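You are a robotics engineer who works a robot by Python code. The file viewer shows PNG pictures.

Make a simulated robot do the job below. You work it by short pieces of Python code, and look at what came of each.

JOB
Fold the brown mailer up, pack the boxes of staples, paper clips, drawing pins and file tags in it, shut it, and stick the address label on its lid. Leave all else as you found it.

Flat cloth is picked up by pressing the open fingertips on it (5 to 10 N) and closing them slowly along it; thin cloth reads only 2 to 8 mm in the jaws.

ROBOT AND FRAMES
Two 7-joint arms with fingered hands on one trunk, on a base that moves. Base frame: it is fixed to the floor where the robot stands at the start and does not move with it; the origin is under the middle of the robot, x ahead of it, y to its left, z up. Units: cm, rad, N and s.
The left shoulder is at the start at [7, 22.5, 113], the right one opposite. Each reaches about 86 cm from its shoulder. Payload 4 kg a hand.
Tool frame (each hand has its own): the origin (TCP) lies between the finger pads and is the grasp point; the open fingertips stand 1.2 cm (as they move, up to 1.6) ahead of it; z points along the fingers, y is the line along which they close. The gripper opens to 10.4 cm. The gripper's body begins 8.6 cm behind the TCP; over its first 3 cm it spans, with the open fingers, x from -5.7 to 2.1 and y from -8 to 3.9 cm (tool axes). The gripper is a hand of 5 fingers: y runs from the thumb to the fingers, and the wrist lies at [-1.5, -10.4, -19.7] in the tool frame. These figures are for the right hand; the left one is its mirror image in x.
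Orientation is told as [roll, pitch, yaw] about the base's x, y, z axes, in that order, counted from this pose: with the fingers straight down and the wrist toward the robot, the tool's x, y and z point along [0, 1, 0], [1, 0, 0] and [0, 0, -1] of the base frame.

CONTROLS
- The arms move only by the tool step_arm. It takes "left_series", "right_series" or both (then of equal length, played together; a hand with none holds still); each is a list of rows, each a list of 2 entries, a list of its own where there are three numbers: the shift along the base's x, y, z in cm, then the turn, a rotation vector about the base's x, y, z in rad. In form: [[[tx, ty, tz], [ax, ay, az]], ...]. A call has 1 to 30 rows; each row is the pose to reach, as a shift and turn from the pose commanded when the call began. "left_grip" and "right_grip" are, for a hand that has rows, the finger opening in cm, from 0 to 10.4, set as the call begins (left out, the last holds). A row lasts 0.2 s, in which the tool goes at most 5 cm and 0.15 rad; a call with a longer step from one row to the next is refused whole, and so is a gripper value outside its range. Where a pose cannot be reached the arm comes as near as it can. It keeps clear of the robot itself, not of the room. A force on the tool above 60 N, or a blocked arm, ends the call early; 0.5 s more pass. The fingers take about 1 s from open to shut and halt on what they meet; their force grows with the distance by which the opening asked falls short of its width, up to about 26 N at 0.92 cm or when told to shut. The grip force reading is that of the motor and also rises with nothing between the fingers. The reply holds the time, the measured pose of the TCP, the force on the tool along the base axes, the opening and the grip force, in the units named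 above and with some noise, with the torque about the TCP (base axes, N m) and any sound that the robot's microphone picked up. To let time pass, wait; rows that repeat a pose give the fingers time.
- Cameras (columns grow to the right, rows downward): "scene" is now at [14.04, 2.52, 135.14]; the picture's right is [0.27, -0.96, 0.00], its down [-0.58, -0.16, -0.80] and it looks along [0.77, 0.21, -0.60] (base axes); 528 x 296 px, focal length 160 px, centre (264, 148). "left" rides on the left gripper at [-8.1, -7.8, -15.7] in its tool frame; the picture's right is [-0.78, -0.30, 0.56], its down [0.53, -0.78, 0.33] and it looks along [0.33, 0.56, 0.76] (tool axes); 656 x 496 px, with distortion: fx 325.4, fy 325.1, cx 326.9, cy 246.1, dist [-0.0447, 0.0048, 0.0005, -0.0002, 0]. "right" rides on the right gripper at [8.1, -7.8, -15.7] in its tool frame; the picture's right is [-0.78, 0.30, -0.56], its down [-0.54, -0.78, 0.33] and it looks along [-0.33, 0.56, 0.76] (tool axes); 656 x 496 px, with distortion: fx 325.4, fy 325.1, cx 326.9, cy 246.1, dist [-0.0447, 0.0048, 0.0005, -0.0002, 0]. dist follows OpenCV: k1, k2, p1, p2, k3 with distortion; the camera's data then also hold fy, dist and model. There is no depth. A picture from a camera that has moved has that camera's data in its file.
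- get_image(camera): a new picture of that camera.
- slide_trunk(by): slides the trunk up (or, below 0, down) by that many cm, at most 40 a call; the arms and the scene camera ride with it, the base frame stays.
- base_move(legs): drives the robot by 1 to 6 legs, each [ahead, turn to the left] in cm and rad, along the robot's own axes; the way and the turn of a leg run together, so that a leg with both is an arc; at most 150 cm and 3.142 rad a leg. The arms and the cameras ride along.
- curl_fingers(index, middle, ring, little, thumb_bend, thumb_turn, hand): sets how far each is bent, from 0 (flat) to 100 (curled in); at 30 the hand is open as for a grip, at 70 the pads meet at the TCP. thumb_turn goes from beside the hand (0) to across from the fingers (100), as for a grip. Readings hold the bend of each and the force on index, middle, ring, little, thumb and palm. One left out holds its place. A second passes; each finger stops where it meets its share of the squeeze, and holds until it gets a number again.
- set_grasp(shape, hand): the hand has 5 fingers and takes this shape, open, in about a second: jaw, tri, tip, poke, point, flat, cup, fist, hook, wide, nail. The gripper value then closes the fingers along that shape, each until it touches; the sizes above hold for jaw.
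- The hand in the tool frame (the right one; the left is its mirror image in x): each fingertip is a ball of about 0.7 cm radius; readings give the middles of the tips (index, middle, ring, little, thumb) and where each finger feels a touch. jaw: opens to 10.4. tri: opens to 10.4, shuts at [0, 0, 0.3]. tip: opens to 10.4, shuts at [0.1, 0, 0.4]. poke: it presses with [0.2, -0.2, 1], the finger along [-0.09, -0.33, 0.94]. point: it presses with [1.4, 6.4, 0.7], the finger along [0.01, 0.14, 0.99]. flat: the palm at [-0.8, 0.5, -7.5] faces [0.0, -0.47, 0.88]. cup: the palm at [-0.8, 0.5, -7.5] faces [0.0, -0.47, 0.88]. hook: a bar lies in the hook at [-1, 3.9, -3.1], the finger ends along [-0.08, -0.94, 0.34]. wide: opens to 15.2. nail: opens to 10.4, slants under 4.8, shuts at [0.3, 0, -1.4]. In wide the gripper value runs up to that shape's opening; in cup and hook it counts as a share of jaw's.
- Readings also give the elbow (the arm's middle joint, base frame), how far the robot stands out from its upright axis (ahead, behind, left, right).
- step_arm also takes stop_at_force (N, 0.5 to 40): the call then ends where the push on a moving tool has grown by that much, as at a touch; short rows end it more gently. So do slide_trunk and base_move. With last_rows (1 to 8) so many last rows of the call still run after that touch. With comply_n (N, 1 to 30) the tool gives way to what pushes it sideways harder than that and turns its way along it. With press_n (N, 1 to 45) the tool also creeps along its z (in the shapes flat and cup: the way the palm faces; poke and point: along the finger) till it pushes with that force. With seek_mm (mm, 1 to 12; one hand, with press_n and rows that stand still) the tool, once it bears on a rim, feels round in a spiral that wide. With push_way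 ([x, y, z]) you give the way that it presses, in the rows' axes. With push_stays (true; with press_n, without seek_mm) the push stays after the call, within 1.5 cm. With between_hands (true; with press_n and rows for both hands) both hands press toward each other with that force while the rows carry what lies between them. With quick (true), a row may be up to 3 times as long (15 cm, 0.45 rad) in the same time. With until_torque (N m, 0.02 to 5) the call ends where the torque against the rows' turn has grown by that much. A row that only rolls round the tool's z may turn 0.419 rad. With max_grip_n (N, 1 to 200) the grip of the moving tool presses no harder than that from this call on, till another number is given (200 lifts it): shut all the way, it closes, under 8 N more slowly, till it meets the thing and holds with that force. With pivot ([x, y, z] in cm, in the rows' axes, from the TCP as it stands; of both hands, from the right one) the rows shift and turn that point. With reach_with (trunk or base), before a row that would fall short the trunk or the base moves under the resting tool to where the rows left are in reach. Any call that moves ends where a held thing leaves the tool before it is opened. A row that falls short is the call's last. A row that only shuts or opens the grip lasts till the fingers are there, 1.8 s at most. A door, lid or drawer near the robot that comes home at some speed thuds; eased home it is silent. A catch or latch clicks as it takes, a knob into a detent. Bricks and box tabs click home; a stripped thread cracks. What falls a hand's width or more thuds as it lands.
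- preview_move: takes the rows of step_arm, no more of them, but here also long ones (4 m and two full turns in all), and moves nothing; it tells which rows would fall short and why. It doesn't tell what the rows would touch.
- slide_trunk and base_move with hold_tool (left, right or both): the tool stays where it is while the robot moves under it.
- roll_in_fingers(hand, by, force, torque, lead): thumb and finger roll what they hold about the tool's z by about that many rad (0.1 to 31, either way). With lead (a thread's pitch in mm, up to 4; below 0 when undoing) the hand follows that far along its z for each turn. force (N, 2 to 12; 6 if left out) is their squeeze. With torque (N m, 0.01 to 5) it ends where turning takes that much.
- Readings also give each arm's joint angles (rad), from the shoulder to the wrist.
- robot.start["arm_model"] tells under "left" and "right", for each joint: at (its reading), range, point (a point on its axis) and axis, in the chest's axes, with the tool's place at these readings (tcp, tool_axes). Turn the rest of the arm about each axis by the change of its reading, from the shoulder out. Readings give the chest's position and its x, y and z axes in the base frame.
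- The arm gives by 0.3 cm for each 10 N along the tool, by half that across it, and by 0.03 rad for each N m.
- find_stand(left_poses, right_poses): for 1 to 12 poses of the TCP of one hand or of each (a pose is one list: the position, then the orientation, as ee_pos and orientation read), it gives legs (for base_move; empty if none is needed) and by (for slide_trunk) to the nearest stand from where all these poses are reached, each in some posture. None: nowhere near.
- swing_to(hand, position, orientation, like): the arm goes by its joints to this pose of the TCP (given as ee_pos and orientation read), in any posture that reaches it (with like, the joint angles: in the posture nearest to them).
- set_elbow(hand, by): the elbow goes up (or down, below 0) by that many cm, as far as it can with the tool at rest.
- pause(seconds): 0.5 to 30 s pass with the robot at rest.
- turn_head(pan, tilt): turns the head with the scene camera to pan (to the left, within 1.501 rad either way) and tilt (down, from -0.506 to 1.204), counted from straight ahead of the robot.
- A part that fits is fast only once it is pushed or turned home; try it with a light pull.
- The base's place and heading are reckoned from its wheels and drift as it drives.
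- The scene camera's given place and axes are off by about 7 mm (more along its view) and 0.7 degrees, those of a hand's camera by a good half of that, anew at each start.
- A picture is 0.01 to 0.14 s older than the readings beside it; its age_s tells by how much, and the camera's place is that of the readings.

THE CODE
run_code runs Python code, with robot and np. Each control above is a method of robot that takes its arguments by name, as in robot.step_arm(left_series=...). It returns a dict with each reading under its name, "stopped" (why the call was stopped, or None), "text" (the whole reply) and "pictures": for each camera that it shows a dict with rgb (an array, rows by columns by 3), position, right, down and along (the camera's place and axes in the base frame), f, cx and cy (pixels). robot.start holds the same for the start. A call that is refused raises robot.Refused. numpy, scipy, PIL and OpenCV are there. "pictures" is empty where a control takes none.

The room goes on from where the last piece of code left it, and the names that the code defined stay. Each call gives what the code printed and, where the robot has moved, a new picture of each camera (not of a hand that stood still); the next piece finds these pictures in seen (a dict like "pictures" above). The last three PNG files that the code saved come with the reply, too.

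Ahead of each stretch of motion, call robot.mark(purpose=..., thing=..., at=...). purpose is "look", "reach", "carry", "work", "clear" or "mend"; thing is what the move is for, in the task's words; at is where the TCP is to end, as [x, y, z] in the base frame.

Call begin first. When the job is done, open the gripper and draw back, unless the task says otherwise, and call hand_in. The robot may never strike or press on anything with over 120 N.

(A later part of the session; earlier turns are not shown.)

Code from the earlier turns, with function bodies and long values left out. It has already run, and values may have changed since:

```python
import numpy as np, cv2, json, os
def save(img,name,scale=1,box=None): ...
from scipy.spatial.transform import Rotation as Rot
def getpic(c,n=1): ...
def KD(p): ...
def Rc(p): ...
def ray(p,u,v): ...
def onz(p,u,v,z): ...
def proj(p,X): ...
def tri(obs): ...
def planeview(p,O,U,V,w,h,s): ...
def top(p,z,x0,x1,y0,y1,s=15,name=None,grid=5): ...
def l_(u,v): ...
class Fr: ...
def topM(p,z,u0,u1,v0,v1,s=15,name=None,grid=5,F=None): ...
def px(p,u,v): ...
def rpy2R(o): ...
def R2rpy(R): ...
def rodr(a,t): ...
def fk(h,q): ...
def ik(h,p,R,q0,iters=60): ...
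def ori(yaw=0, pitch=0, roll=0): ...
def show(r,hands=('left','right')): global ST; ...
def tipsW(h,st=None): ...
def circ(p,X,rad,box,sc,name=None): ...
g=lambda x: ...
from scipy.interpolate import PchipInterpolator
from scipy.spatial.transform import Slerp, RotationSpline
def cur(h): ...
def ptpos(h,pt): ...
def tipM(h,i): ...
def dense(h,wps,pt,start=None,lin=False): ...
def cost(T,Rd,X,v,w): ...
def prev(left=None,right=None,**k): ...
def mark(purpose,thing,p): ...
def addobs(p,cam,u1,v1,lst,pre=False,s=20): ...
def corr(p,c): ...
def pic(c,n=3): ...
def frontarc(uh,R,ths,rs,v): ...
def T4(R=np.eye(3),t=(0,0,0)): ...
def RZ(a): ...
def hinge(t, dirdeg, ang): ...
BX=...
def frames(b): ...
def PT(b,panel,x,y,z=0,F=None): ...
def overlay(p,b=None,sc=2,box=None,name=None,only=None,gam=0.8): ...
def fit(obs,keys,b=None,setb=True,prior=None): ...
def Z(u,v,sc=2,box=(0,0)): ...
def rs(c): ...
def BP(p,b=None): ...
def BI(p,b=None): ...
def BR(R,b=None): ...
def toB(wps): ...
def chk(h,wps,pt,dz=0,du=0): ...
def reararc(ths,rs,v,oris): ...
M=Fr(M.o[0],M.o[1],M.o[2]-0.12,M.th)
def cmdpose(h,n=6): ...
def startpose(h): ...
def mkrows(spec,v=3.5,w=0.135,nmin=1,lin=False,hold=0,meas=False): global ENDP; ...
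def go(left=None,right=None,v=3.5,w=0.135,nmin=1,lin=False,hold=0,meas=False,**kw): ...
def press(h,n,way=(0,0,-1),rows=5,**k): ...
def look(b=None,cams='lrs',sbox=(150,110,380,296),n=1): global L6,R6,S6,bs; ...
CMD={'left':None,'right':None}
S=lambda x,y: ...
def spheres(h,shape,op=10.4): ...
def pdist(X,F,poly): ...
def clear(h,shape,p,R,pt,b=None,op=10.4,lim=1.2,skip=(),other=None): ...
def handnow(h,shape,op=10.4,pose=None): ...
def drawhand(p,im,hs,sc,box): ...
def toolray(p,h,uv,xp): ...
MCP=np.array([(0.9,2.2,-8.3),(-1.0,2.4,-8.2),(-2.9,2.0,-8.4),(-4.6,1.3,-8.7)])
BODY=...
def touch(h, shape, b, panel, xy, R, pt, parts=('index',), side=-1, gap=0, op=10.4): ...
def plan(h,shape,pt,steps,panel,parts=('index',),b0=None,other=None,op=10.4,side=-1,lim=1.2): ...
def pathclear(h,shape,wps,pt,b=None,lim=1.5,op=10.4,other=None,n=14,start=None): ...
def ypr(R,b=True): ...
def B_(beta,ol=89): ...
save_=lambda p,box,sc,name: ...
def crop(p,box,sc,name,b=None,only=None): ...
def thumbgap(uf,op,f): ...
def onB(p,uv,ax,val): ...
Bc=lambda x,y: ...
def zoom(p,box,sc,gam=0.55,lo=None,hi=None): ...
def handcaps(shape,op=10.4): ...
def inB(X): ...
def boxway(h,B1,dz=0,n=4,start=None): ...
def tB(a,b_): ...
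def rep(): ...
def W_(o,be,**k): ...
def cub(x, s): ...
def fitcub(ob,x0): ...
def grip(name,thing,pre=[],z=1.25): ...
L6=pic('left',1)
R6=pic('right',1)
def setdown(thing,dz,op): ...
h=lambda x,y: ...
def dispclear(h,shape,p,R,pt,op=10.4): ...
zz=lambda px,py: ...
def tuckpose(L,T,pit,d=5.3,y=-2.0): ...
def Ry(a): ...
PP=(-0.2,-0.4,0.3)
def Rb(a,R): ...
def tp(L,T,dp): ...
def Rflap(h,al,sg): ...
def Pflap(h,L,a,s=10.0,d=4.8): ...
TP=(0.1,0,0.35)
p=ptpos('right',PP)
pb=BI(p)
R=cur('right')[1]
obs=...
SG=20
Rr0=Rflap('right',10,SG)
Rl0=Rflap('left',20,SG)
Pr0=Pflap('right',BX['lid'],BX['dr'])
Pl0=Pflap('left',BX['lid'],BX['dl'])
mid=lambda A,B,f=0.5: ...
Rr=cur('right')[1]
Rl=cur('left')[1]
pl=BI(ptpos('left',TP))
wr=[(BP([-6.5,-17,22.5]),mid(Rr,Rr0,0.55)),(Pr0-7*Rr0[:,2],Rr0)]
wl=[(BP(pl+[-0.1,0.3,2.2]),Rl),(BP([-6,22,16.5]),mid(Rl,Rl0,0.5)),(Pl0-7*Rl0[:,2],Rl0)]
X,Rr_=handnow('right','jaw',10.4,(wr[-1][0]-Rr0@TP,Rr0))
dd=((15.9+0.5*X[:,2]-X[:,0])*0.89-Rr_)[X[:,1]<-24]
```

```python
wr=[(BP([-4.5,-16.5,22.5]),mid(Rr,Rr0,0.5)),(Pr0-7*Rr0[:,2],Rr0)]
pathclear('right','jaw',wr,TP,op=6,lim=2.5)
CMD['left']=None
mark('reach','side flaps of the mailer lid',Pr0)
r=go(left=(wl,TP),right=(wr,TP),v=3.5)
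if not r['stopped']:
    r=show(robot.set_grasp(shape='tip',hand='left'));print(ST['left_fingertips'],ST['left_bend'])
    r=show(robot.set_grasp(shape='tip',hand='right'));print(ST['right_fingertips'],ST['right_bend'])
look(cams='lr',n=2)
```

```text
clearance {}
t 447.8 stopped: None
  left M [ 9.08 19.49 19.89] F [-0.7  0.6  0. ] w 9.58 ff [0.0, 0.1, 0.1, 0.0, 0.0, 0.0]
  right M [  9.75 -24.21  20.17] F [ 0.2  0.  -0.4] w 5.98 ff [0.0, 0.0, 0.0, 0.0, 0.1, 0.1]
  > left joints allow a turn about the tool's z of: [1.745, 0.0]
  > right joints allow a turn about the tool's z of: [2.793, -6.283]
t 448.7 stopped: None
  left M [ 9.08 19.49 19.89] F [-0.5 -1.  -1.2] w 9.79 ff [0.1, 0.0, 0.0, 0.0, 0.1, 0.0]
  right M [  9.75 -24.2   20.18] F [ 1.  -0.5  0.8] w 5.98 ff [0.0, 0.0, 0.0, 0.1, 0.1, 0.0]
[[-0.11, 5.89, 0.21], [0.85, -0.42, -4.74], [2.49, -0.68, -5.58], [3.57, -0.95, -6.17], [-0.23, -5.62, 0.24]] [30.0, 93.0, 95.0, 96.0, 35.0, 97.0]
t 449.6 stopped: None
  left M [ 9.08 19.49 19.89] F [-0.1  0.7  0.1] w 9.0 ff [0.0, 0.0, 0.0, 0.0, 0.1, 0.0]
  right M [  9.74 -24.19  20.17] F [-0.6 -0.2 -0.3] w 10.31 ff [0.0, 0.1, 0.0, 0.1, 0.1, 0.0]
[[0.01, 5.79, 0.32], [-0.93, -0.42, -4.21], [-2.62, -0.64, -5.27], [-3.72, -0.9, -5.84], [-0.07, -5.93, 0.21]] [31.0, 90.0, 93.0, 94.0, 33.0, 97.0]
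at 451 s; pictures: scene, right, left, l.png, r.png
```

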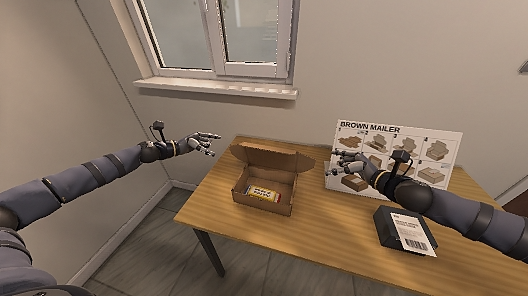

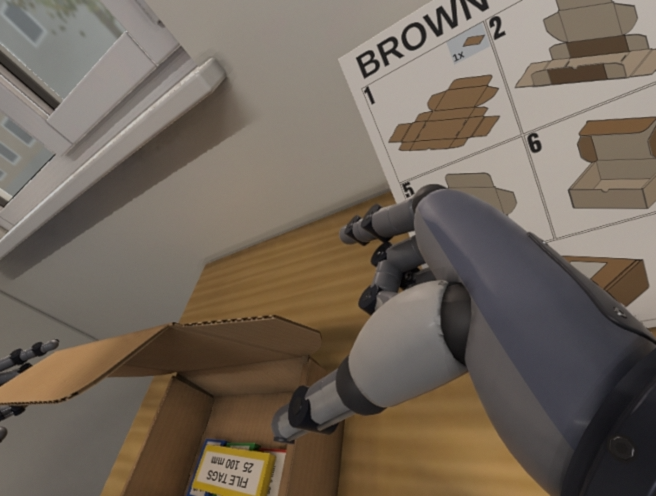

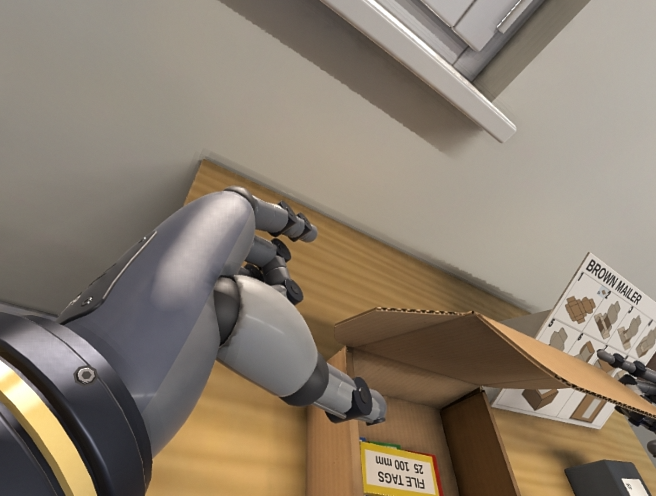

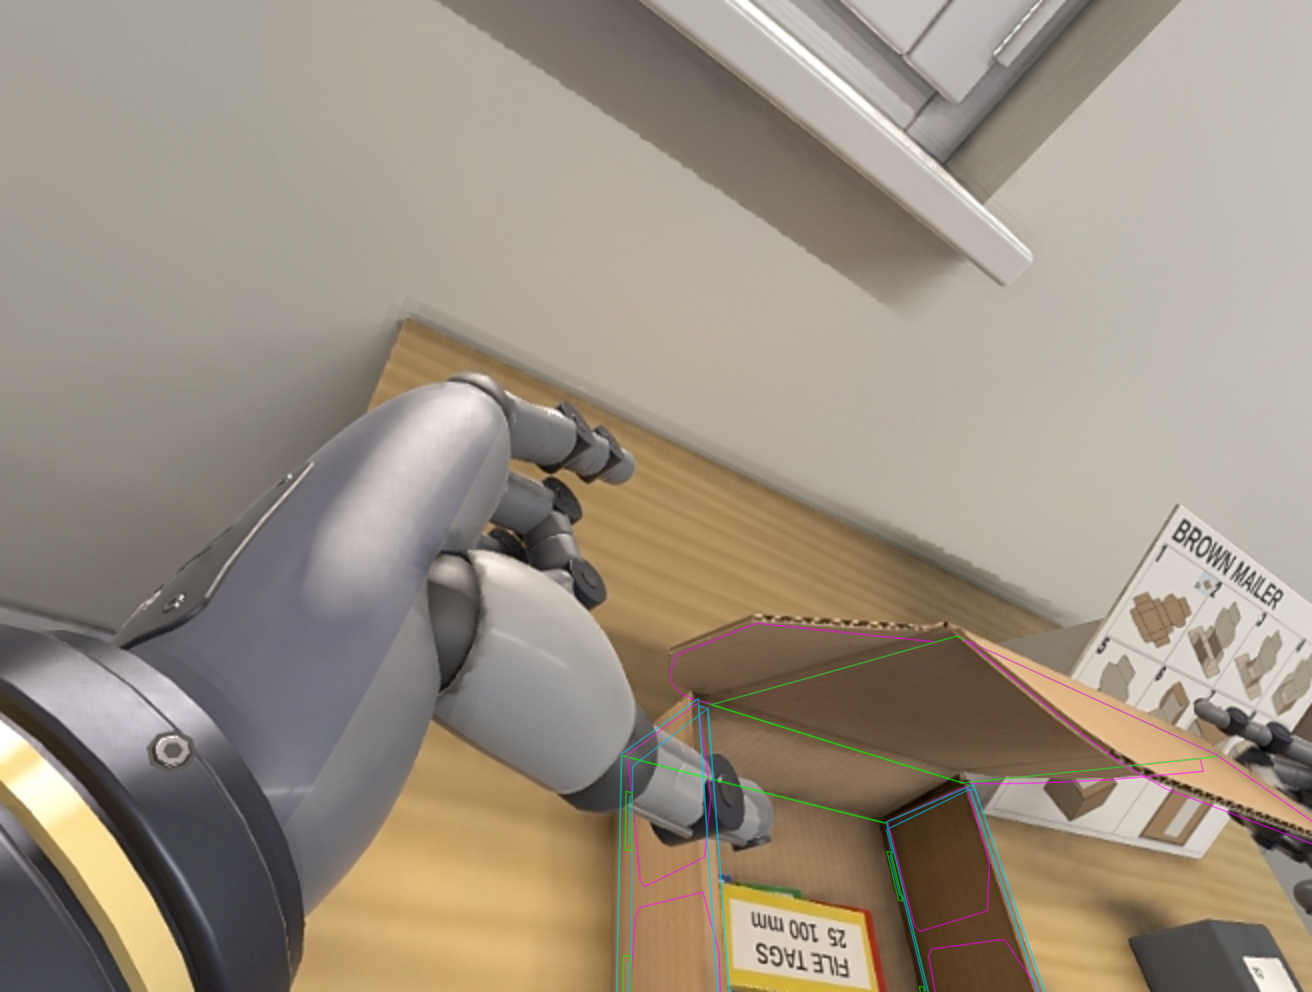

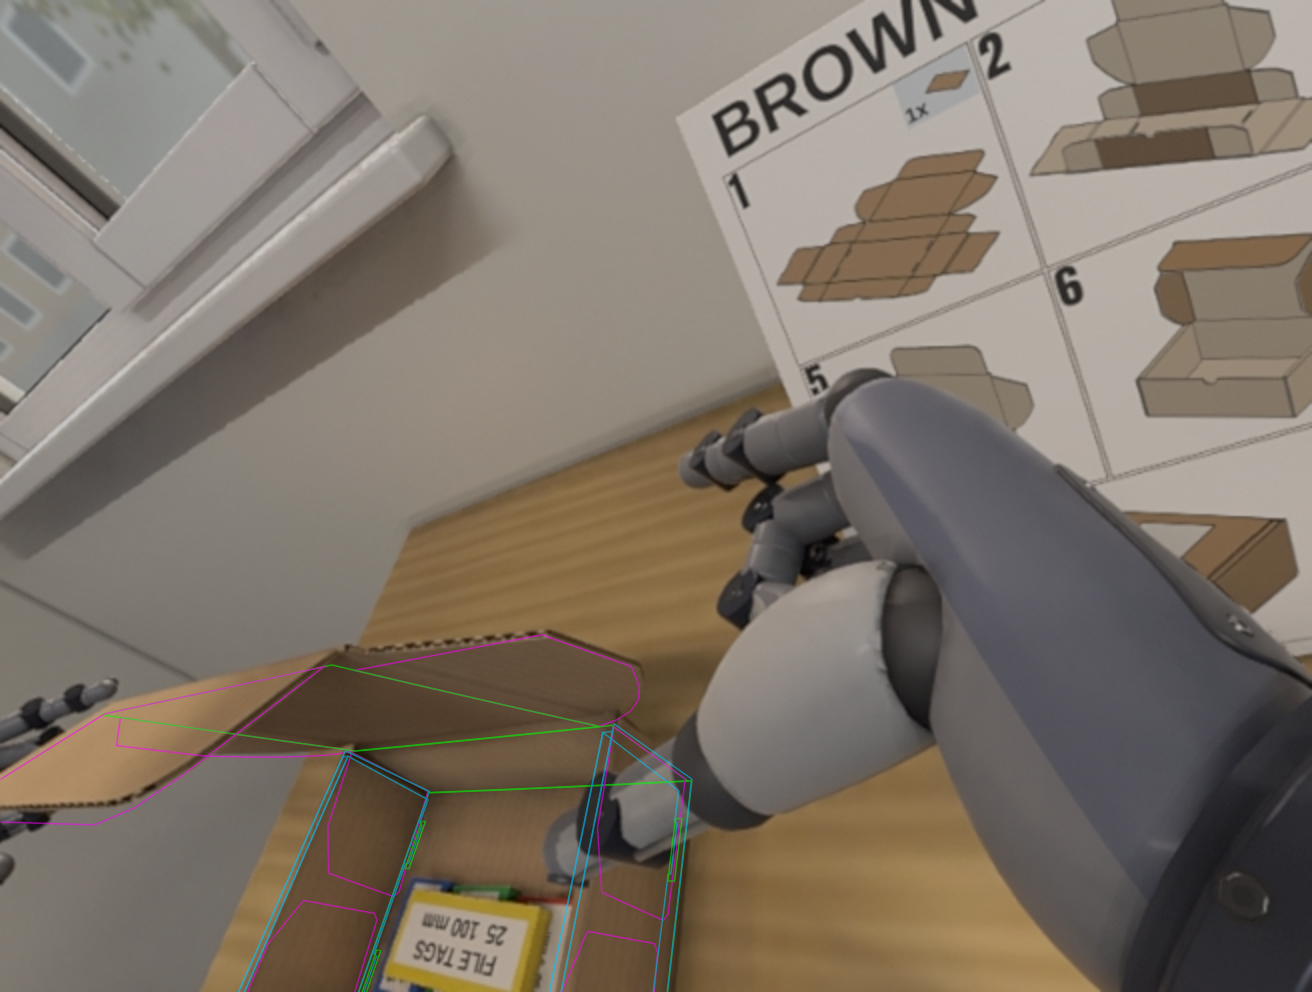

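```python
obs=[(L6,'dl',(6.7,-11.73),Z(752,617)),(L6,'dl',(6.7,-6.6),Z(670,649)),(L6,'lid',(15,10.46),Z(950,626)),(L6,'base',(7.55,-10.75),Z(886,824)),(L6,'r',(7.65,-10.9),Z(967,777)),(L6,'r',(7.65,11.2),Z(695,695)),
 (R6,'dr',(6.7,11.73),Z(548,632)),(R6,'dr',(6.7,6.6),Z(638,664)),(R6,'lid',(15,-10.46),Z(333,652)),(R6,'base',(7.55,10.75),Z(428,792)),(R6,'r',(7.65,10.9),Z(349,748)),(R6,'r',(7.65,-11.2),Z(616,716)),
 (L6,'t',((7,-8.4),(7,8.4)),Z(1250,806)),(R6,'t',((7,-8.4),(7,8.4)),Z(60,803))]
b=fit(obs,['u','v','yaw','lid','t','dl','dr'])
_hc1=handcaps
def handcaps(shape,op=10.4):
    if shape!='tip': return _hc1(shape,op)
    C=list(BODY);y=op/2+0.7;f=op/10.4
    t=np.array([0.05,y,0.35]);m_=MCP[0];k=(m_+t)/2+[0,1.2+0.7*(1-f),-0.3];C+=[('index',m_,1.1,k,0.9),('index',k,0.9,t,0.72)]
    for m_,t in zip(MCP[1:],[(-0.96,-0.5,-5.0),(-2.53,-0.7,-5.6),(-3.74,-0.95,-6.2)]):
        p=m_+[0.2,0.6,4.6];q=p+[0.1,-2.6,0.9];C+=[('fist',m_,1.1,p,0.95),('fist',p,0.95,q,0.85),('fist',q,0.85,t,0.7)]
    t=np.array([0,-y-0.1,0.25]);k=np.array([0.3,-3.4-2.2*f,-4.2]);C+=[('thumb',(0.3,-4,-9.5),1.9,k,1.2),('ttip',k,1.1,t,0.78)]
    return C
L0=BX['lid']
ST_=[(L0,None,12),(L0-1,16,42),(L0-3,45,57),(L0-4,70,61),(L0-3,92,63),(30,92,63),(45,92,63)]
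for L,a,al in ST_:
    P={hh:Pflap(hh,L,BX['dl' if hh=='left' else 'dr'] if a is None else a) for hh in('left','right')};Rr_={hh:Rflap(hh,al,SG) for hh in P}
    bb={**BX,'lid':L,**({} if a is None else {'dl':a,'dr':a})}
    o=handnow('left','tip',0.3,(P['left']-Rr_['left']@TP,Rr_['left']))
    print(L,a,al,BI(P['right']).round(1),clear('right','tip',P['right'],Rr_['right'],TP,bb,op=0.3,lim=2.0,other=o))
```

```text
{'u': 6.36, 'v': -2.05, 'yaw': -1.95, 'lid': 15.4, 't': 47.39, 'dl': 6.76, 'dr': -4.45} res [1.6 2.3 1.6 4.8 1.8 2.  2.3 3.1 1.5 3.4 1.7 2.6 0.5 0.5]
15.4034894197027 None 12 [  5.6 -15.2  17.5] {'index/dr': -0.0, 'ttip/dr': 0.1, 'fist/dr': 0.4}
14.4034894197027 16 42 [  4.1 -15.1  17.1] {'index/dr': -0.1, 'ttip/dr': 0.0, 'fist/dr': 0.5}
12.4034894197027 45 57 [  2.4 -13.9  16.8] {'index/dr': 0.0, 'ttip/dr': 0.1, 'fist/dr': 0.3}
11.4034894197027 70 61 [  1.5 -12.1  16.7] {'index/dr': 0.0, 'ttip/dr': 0.0, 'fist/dr': 0.5}
12.4034894197027 92 63 [  1.  -10.3  16.6] {'index/dr': -0.1, 'ttip/dr': -0.1, 'fist/dr': 1.0}
30 92 63 [ -1.3 -10.3  14.1] {'index/dr': -0.1, 'ttip/dr': -0.1, 'fist/dr': 0.9, 'thumb/dr': 2.0}
45 92 63 [ -2.7 -10.3  11.6] {'index/dr': -0.1, 'ttip/dr': -0.1, 'fist/orr': -0.1, 'fist/sr': -0.1, 'fist/efr': 0.3, 'fist/ir': 0.3, 'fist/f': 0.6, 'fist/dr': 0.9}
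at 451 s; pictures: none, as the robot has not moved
```

```python
SD=dict(s=10.3,d=5.0)
for L,a,al,sg in [(30,92,63,27),(45,92,63,30),(45,92,63,36),(50,92,63,36),(50,92,63,42),(50,92,56,36)]:
    P={hh:Pflap(hh,L,a,**SD) for hh in('left','right')};Rr_={hh:Rflap(hh,al,sg) for hh in P}
    bb={**BX,'lid':L,'dl':a,'dr':a}
    o=handnow('left','tip',0.3,(P['left']-Rr_['left']@TP,Rr_['left']))
    print(L,a,al,sg,BI(P['right']).round(1),clear('right','tip',P['right'],Rr_['right'],TP,bb,op=2.5,lim=2.5,other=o))
wr=[(Pflap('right',L0,BX['dr'],**SD),Rflap('right',8,SG))];wl=[(Pflap('left',L0,BX['dl'],**SD),Rflap('left',19,SG))]
pathclear('right','tip',wr,TP,op=4,lim=1.5);pathclear('left','tip',wl,TP,op=4,lim=1.5)
```

```text
30 92 63 27 [ -1.6 -10.3  14.3] {'ttip/dr': 0.8, 'index/dr': 0.9, 'fist/dr': 0.9}
45 92 63 30 [ -3.  -10.3  11.6] {'ttip/dr': 0.8, 'index/dr': 0.9, 'fist/orr': 0.9, 'fist/dr': 1.0, 'fist/sr': 1.0, 'fist/f': 1.1, 'fist/efr': 1.3, 'thumb/t': 1.3, 'fist/ir': 1.3}
45 92 63 36 [ -3.  -10.3  11.6] {'thumb/t': 0.4, 'ttip/dr': 0.8, 'index/dr': 0.9, 'fist/dr': 0.9, 'fist/orr': 1.5, 'fist/sr': 1.6, 'fist/f': 1.7, 'fist/ir': 1.8, 'fist/efr': 1.9, 'palm/t': 2.3}
50 92 63 36 [ -3.3 -10.3  10.7] {'thumb/t': -0.3, 'fist/orr': 0.7, 'fist/f': 0.8, 'ttip/dr': 0.8, 'index/dr': 0.9, 'fist/dr': 0.9, 'fist/sr': 0.9, 'fist/efr': 1.0, 'fist/ir': 1.2, 'palm/t': 2.0, 'index/orr': 2.0, 'index/sr': 2.0, 'index/ir': 2.2, 'ttip/t': 2.3, 'index/efr': 2.5}
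50 92 63 42 [ -3.3 -10.3  10.7] {'thumb/t': -1.2, 'index/dr': 0.9, 'fist/dr': 0.9, 'ttip/dr': 0.9, 'fist/orr': 1.3, 'fist/f': 1.4, 'fist/sr': 1.5, 'fist/efr': 1.6, 'palm/t': 1.6, 'fist/ir': 1.7, 'ttip/t': 1.9, 'index/orr': 2.0, 'index/sr': 2.0, 'index/ir': 2.2, 'index/efr': 2.5}
50 92 56 36 [ -3.3 -10.3  10.7] {'thumb/t': 0.0, 'ttip/dr': 0.6, 'index/dr': 0.8, 'fist/orr': 1.0, 'fist/dr': 1.1, 'fist/sr': 1.1, 'fist/f': 1.2, 'fist/efr': 1.4, 'fist/ir': 1.5, 'index/orr': 2.0, 'index/sr': 2.0, 'index/ir': 2.1, 'ttip/t': 2.2}
clearance {'index/dr': (1.5, 0.7), 'fist/dr': (0.5, 1.0)}
clearance {'fist/dl': (0.4, 1.0)}
at 451 s; pictures: none, as the robot has not moved
```

```python
mark('reach','side flaps of the mailer lid',wr[0][0])
r=go(left=(wl,TP),right=(wr,TP),v=1.8,left_grip=3.0,right_grip=3.0,max_grip_n=20)
look(cams='lr')
print(ST['left_fingertips'],ST['right_fingertips'])
```

```text
t 452.4 stopped: None
  left M [11.49 13.44 17.83] F [-1.1  0.3  0.4] w 2.87 ff [0.0, 0.0, 0.0, 0.1, 0.1, 0.1]
  right M [ 11.21 -18.08  17.7 ] F [ 0.5 -0.5  0.1] w 3.01 ff [0.1, 0.0, 0.0, 0.1, 0.1, 0.0]
  > left joints allow a turn about the tool's z of: [1.92, 0.0]
  > right joints allow a turn about the tool's z of: [2.967, -6.283]
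[[-0.1, 1.99, 0.43], [0.86, -0.43, -4.65], [2.51, -0.71, -5.56], [3.63, -0.8, -6.2], [0.04, -2.06, 0.32]] [[0.19, 1.96, 0.45], [-0.9, -0.46, -4.75], [-2.52, -0.71, -5.62], [-3.55, -0.75, -6.25], [0.0, -2.22, 0.31]]
at 452 s; pictures: scene, right, left, l.png, r.png
```

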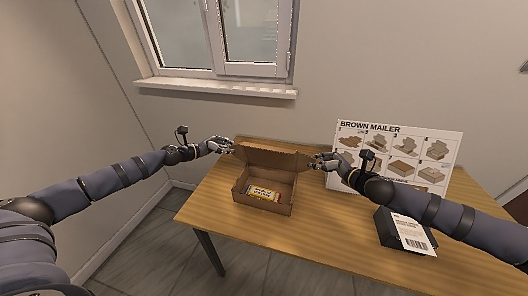

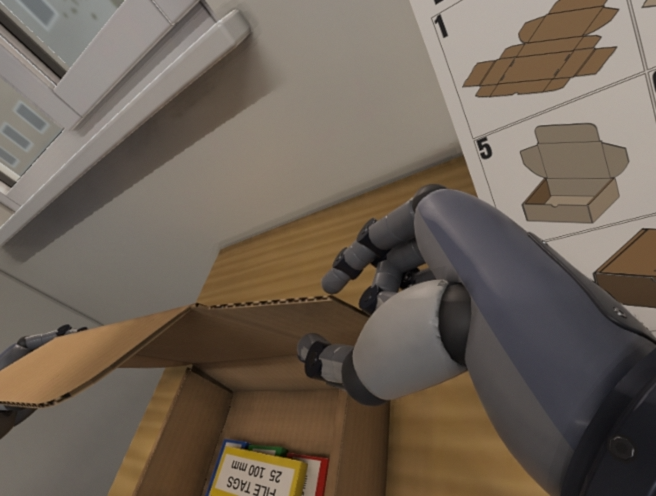

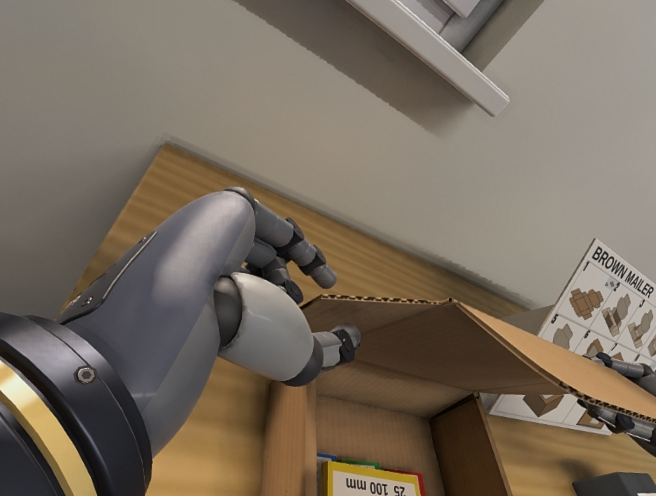

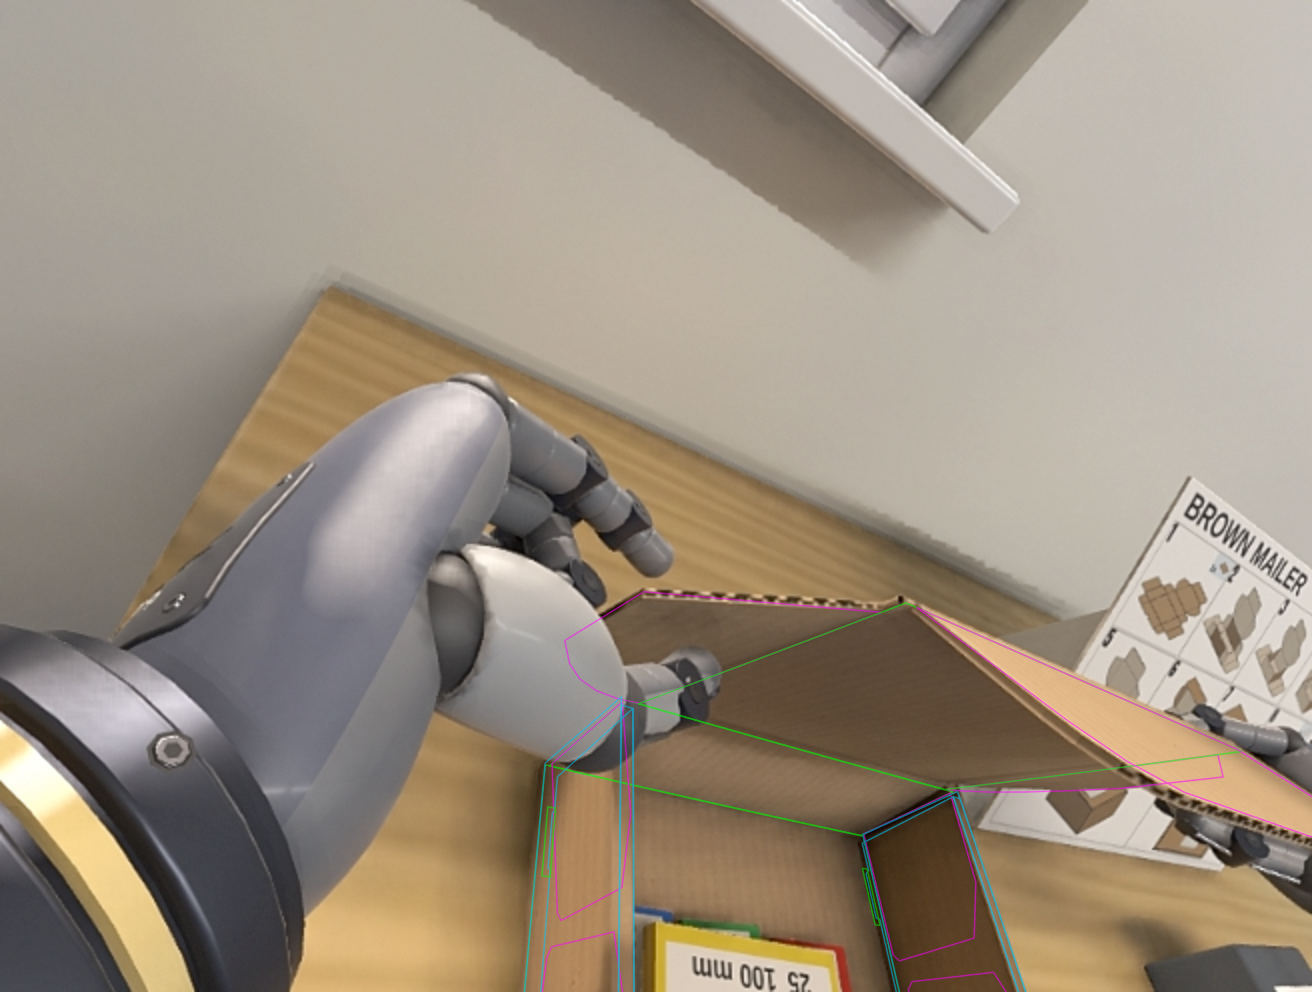

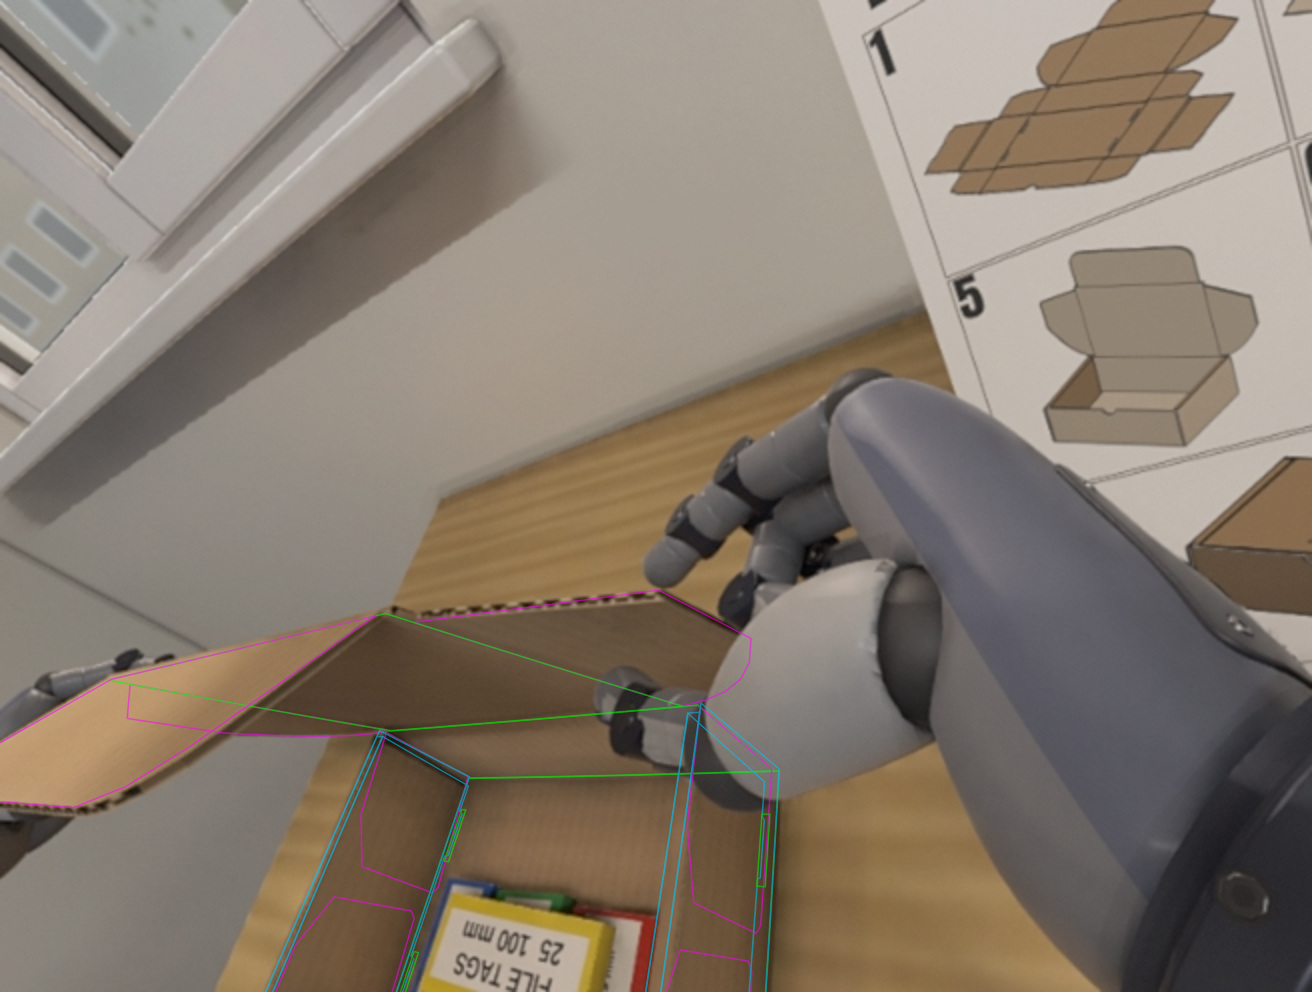

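```python
Z0=[[[0,0,0],[0,0,0]]]
r=show(robot.step_arm(left_series=Z0,right_series=Z0,left_grip=0,right_grip=0,max_grip_n=22))
for hh in('left','right'): print(ST[hh+'_fingertips'],ST.get(hh+'_touch'),np.array(r[hh+'_wrist_torque'])@M.R)
look(cams='lr')
```

```text
t 454.7 stopped: None
  left M [11.49 13.46 17.82] F [ 0.2 -0.9  0.6] w 0.0 ff [19.8, 0.0, 0.0, 0.1, 19.5, 0.0]
  right M [ 11.26 -18.02  17.68] F [0.2 0.9 0.9] w 0.0 ff [21.5, 0.1, 0.1, 0.0, 21.7, 0.0]
  > left joints allow a turn about the tool's z of: [1.92, 0.0]
  > right joints allow a turn about the tool's z of: [2.967, -6.283]
[[-0.16, 0.27, 0.4], [0.91, -0.41, -5.49], [2.38, -0.7, -6.21], [3.6, -0.82, -6.83], [0.05, -0.83, 0.27]] [[-0.09, -0.18, 0.35], None, None, None, [-0.11, -0.37, 0.26]] [ 0.018 -0.039 -0.03 ]
[[0.25, 0.3, 0.48], [-0.77, -0.28, -5.2], [-2.41, -0.74, -6.02], [-3.62, -0.74, -6.5], [-0.23, -0.87, 0.3]] [[0.08, -0.03, 0.42], None, None, None, [0.04, -0.29, 0.29]] [ 0.    0.   -0.04]
at 455 s; pictures: scene, right, left, l.png, r.png
```

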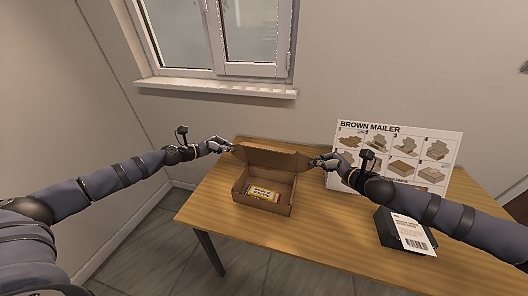

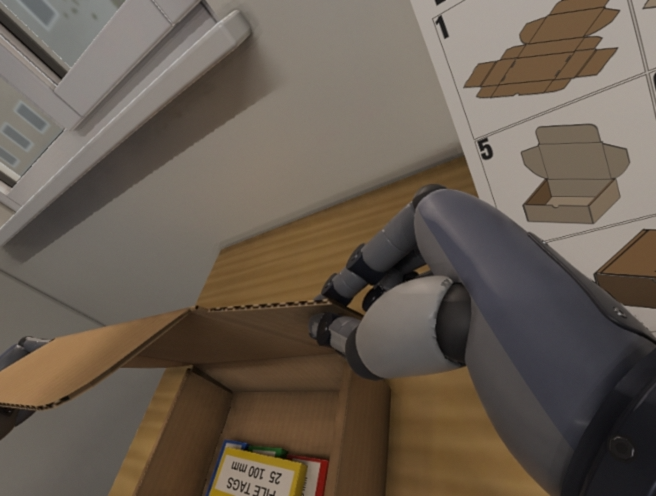

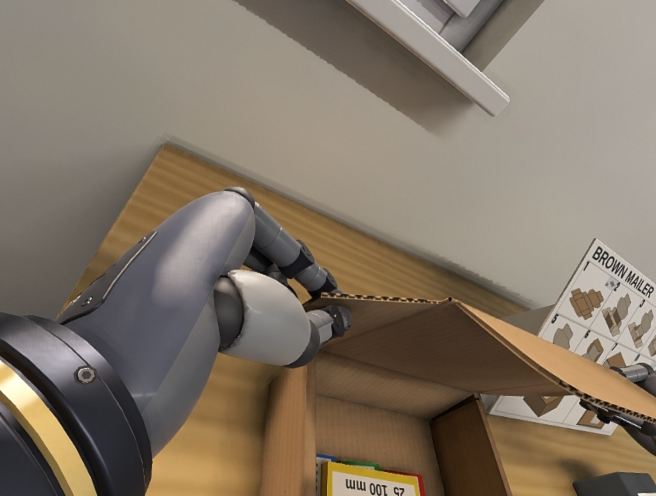

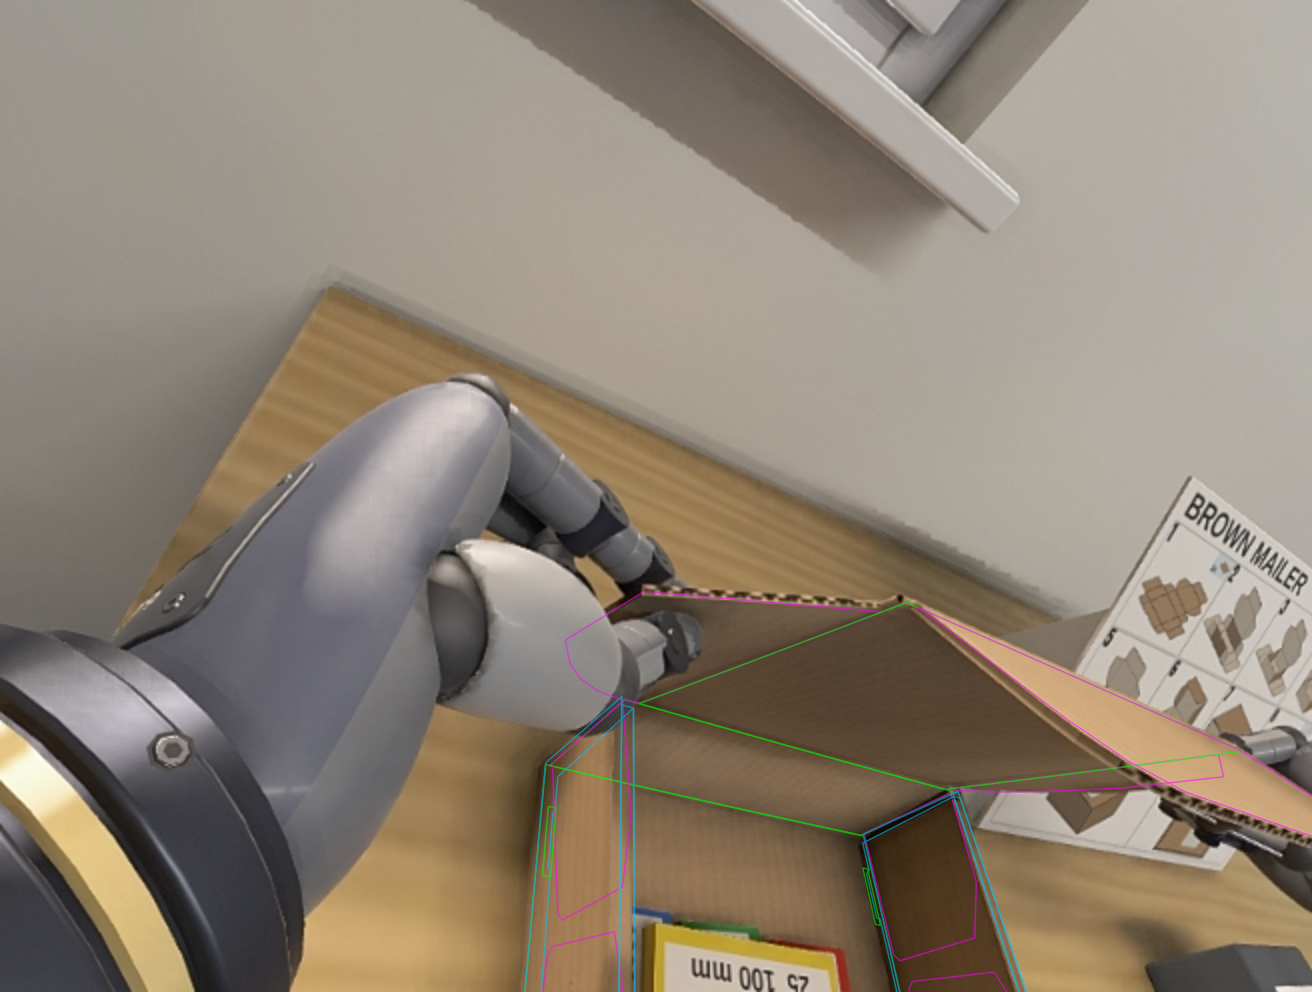

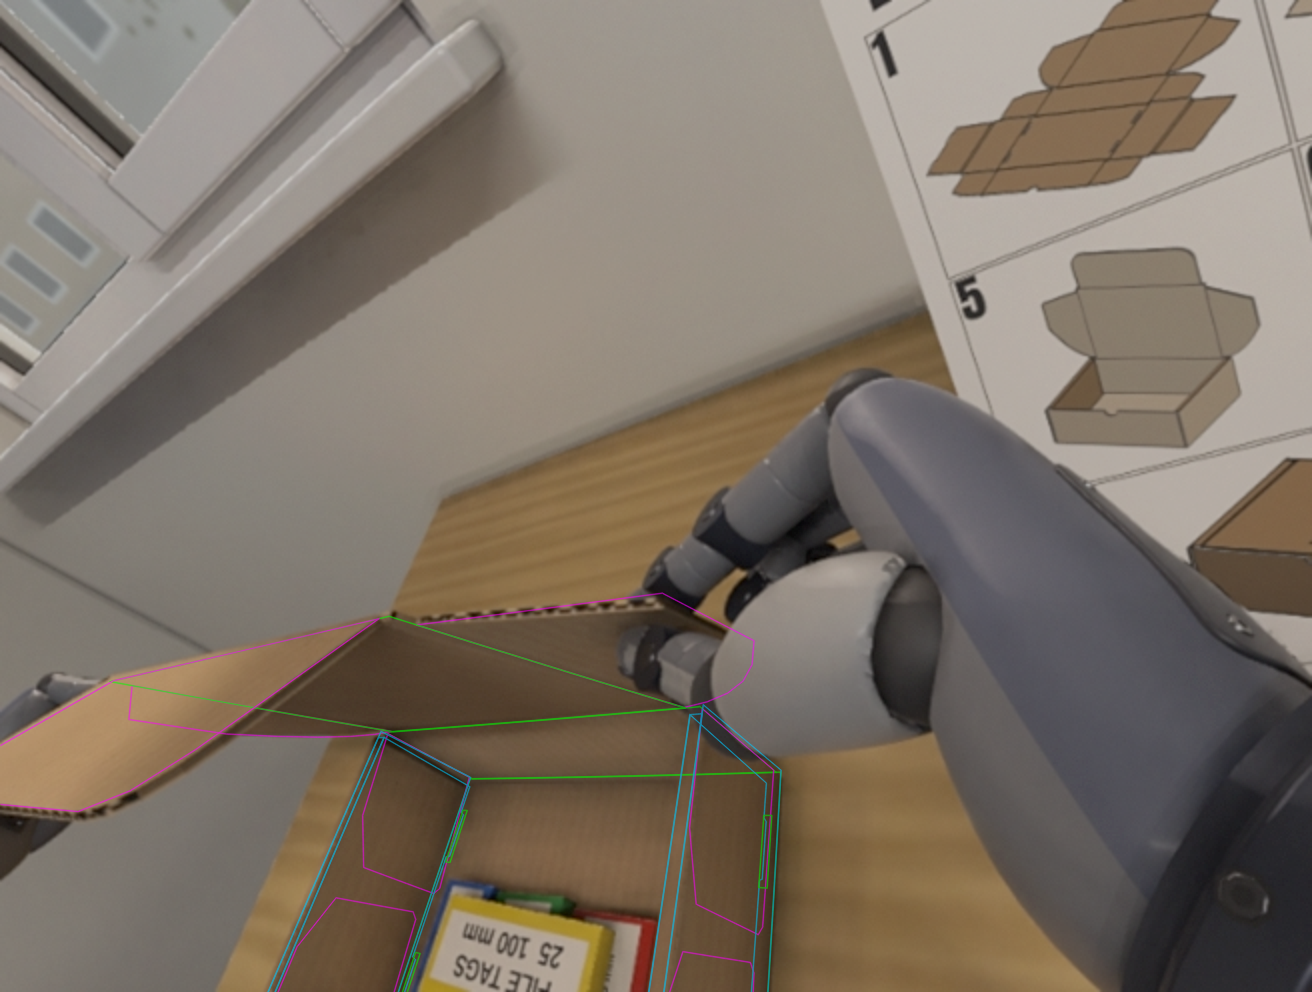

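```python
TQ=np.array([0,-0.28,0.35])
def direct(poses,pt,starts=None,**kw):
    rows={}
    for hh,ps in poses.items():
        p0,R0_=(starts or {}).get(hh) or startpose(hh);q_=pt[hh] if isinstance(pt,dict) else pt
        rows[hh+'_series']=[[(M.R@(p-R@q_-p0)).round(3).tolist(),(M.R@Rot.from_matrix(R@R0_.T).as_rotvec()).round(4).tolist()] for p,R in ps]
    if kw.pop('preview',False): print(robot.preview_move(**rows)['text']);return
    r=show(robot.step_arm(**rows,**kw))
    for hh,ps in poses.items():
        q_=pt[hh] if isinstance(pt,dict) else pt
        CMD[hh]=None if (r['stopped'] or 'press_n' in kw) else (ps[-1][0]-ps[-1][1]@q_,ps[-1][1])
    return r
SDq={}
for hh,k in(('left','dl'),('right','dr')):
    q=np.linalg.inv(frames(BX)[k])@np.r_[ptpos(hh,TQ),1];print(hh,q.round(2));SDq[hh]=dict(s=abs(q[1]),d=q[0])
def flapposes(keys,n):
    # keys: per hand list of (L,a,alpha,sigma)
    t=np.linspace(0,1,n+1)[1:];t=0.5*t+0.5*(3*t**2-2*t**3);out={}
    for hh,K in keys.items():
        K=np.array(K,float);V=PchipInterpolator(np.linspace(0,1,len(K)),K)(t)
        out[hh]=[(Pflap(hh,v[0],v[1],**SDq[hh]),Rflap(hh,v[2],v[3])) for v in V]
    return out
keys={'left':[(L0,7.5,19,SG),(L0-1,21,48,SG),(L0-3,50,62,SG)],'right':[(L0,-1.5,8,SG),(L0-1,13,40,SG),(L0-3,50,62,SG)]}
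PS=flapposes(keys,14)
direct(PS,TQ,preview=True)
mark('work','side flaps of the mailer lid',PS['right'][-1][0])
r=direct(PS,TQ,starts={hh:cur(hh) for hh in PS})
for hh in('left','right'): print(ST[hh+'_fingertips'],ST.get(hh+'_touch'),np.array(r[hh+'_wrist_torque'])@M.R)
look({**BX,'lid':L0-3,'dl':50,'dr':50},cams='lr')
```

```text
left [  4.86 -10.47   0.11   1.  ]
right [ 4.96 10.15  0.36  1.  ]
every row is in reach
left fingertips at the last pose, as now bent (base frame): [[57.9, 49.2, 93.5], [51.9, 49.5, 94.5], [50.7, 49.4, 93.3], [49.8, 49.5, 92.4], [57.4, 48.2, 93.3]]
right fingertips at the last pose, as now bent (base frame): [[66.9, 22.5, 93.0], [62.6, 18.8, 94.0], [61.4, 18.1, 92.7], [60.7, 17.4, 91.8], [65.9, 23.1, 92.8]]
t 459.0 stopped: None
  left M [ 8.65 11.95 17.31] F [-0.5  2.7  0.9] w 0.0 ff [22.5, 0.0, 0.0, 0.1, 20.6, 0.0]
  right M [  7.7  -16.3   17.04] F [-0.5 -1.6  0.7] w 0.0 ff [25.2, 0.1, 0.0, 0.1, 23.7, 0.1]
  > left joints allow a turn about the tool's z of: [5.76, -1.745]
  > right joints allow a turn about the tool's z of: [1.222, -4.014]
[[-0.16, 0.27, 0.4], [0.92, -0.17, -5.86], [2.47, -0.34, -6.54], [3.69, -0.47, -7.02], [-0.04, -0.78, 0.18]] [[-0.09, 0.02, 0.33], None, None, None, [-0.13, -0.35, 0.36]] [-0.048 -0.014 -0.03 ]
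[[0.19, 0.39, 0.35], [-0.84, -0.12, -5.91], [-2.58, -0.46, -6.68], [-3.71, -0.56, -7.14], [-0.01, -0.65, 0.28]] [[0.04, 0.02, 0.42], None, None, None, [0.11, -0.29, 0.31]] [ 0.05  -0.008  0.04 ]
at 459 s; pictures: scene, right, left, l.png, r.png
```

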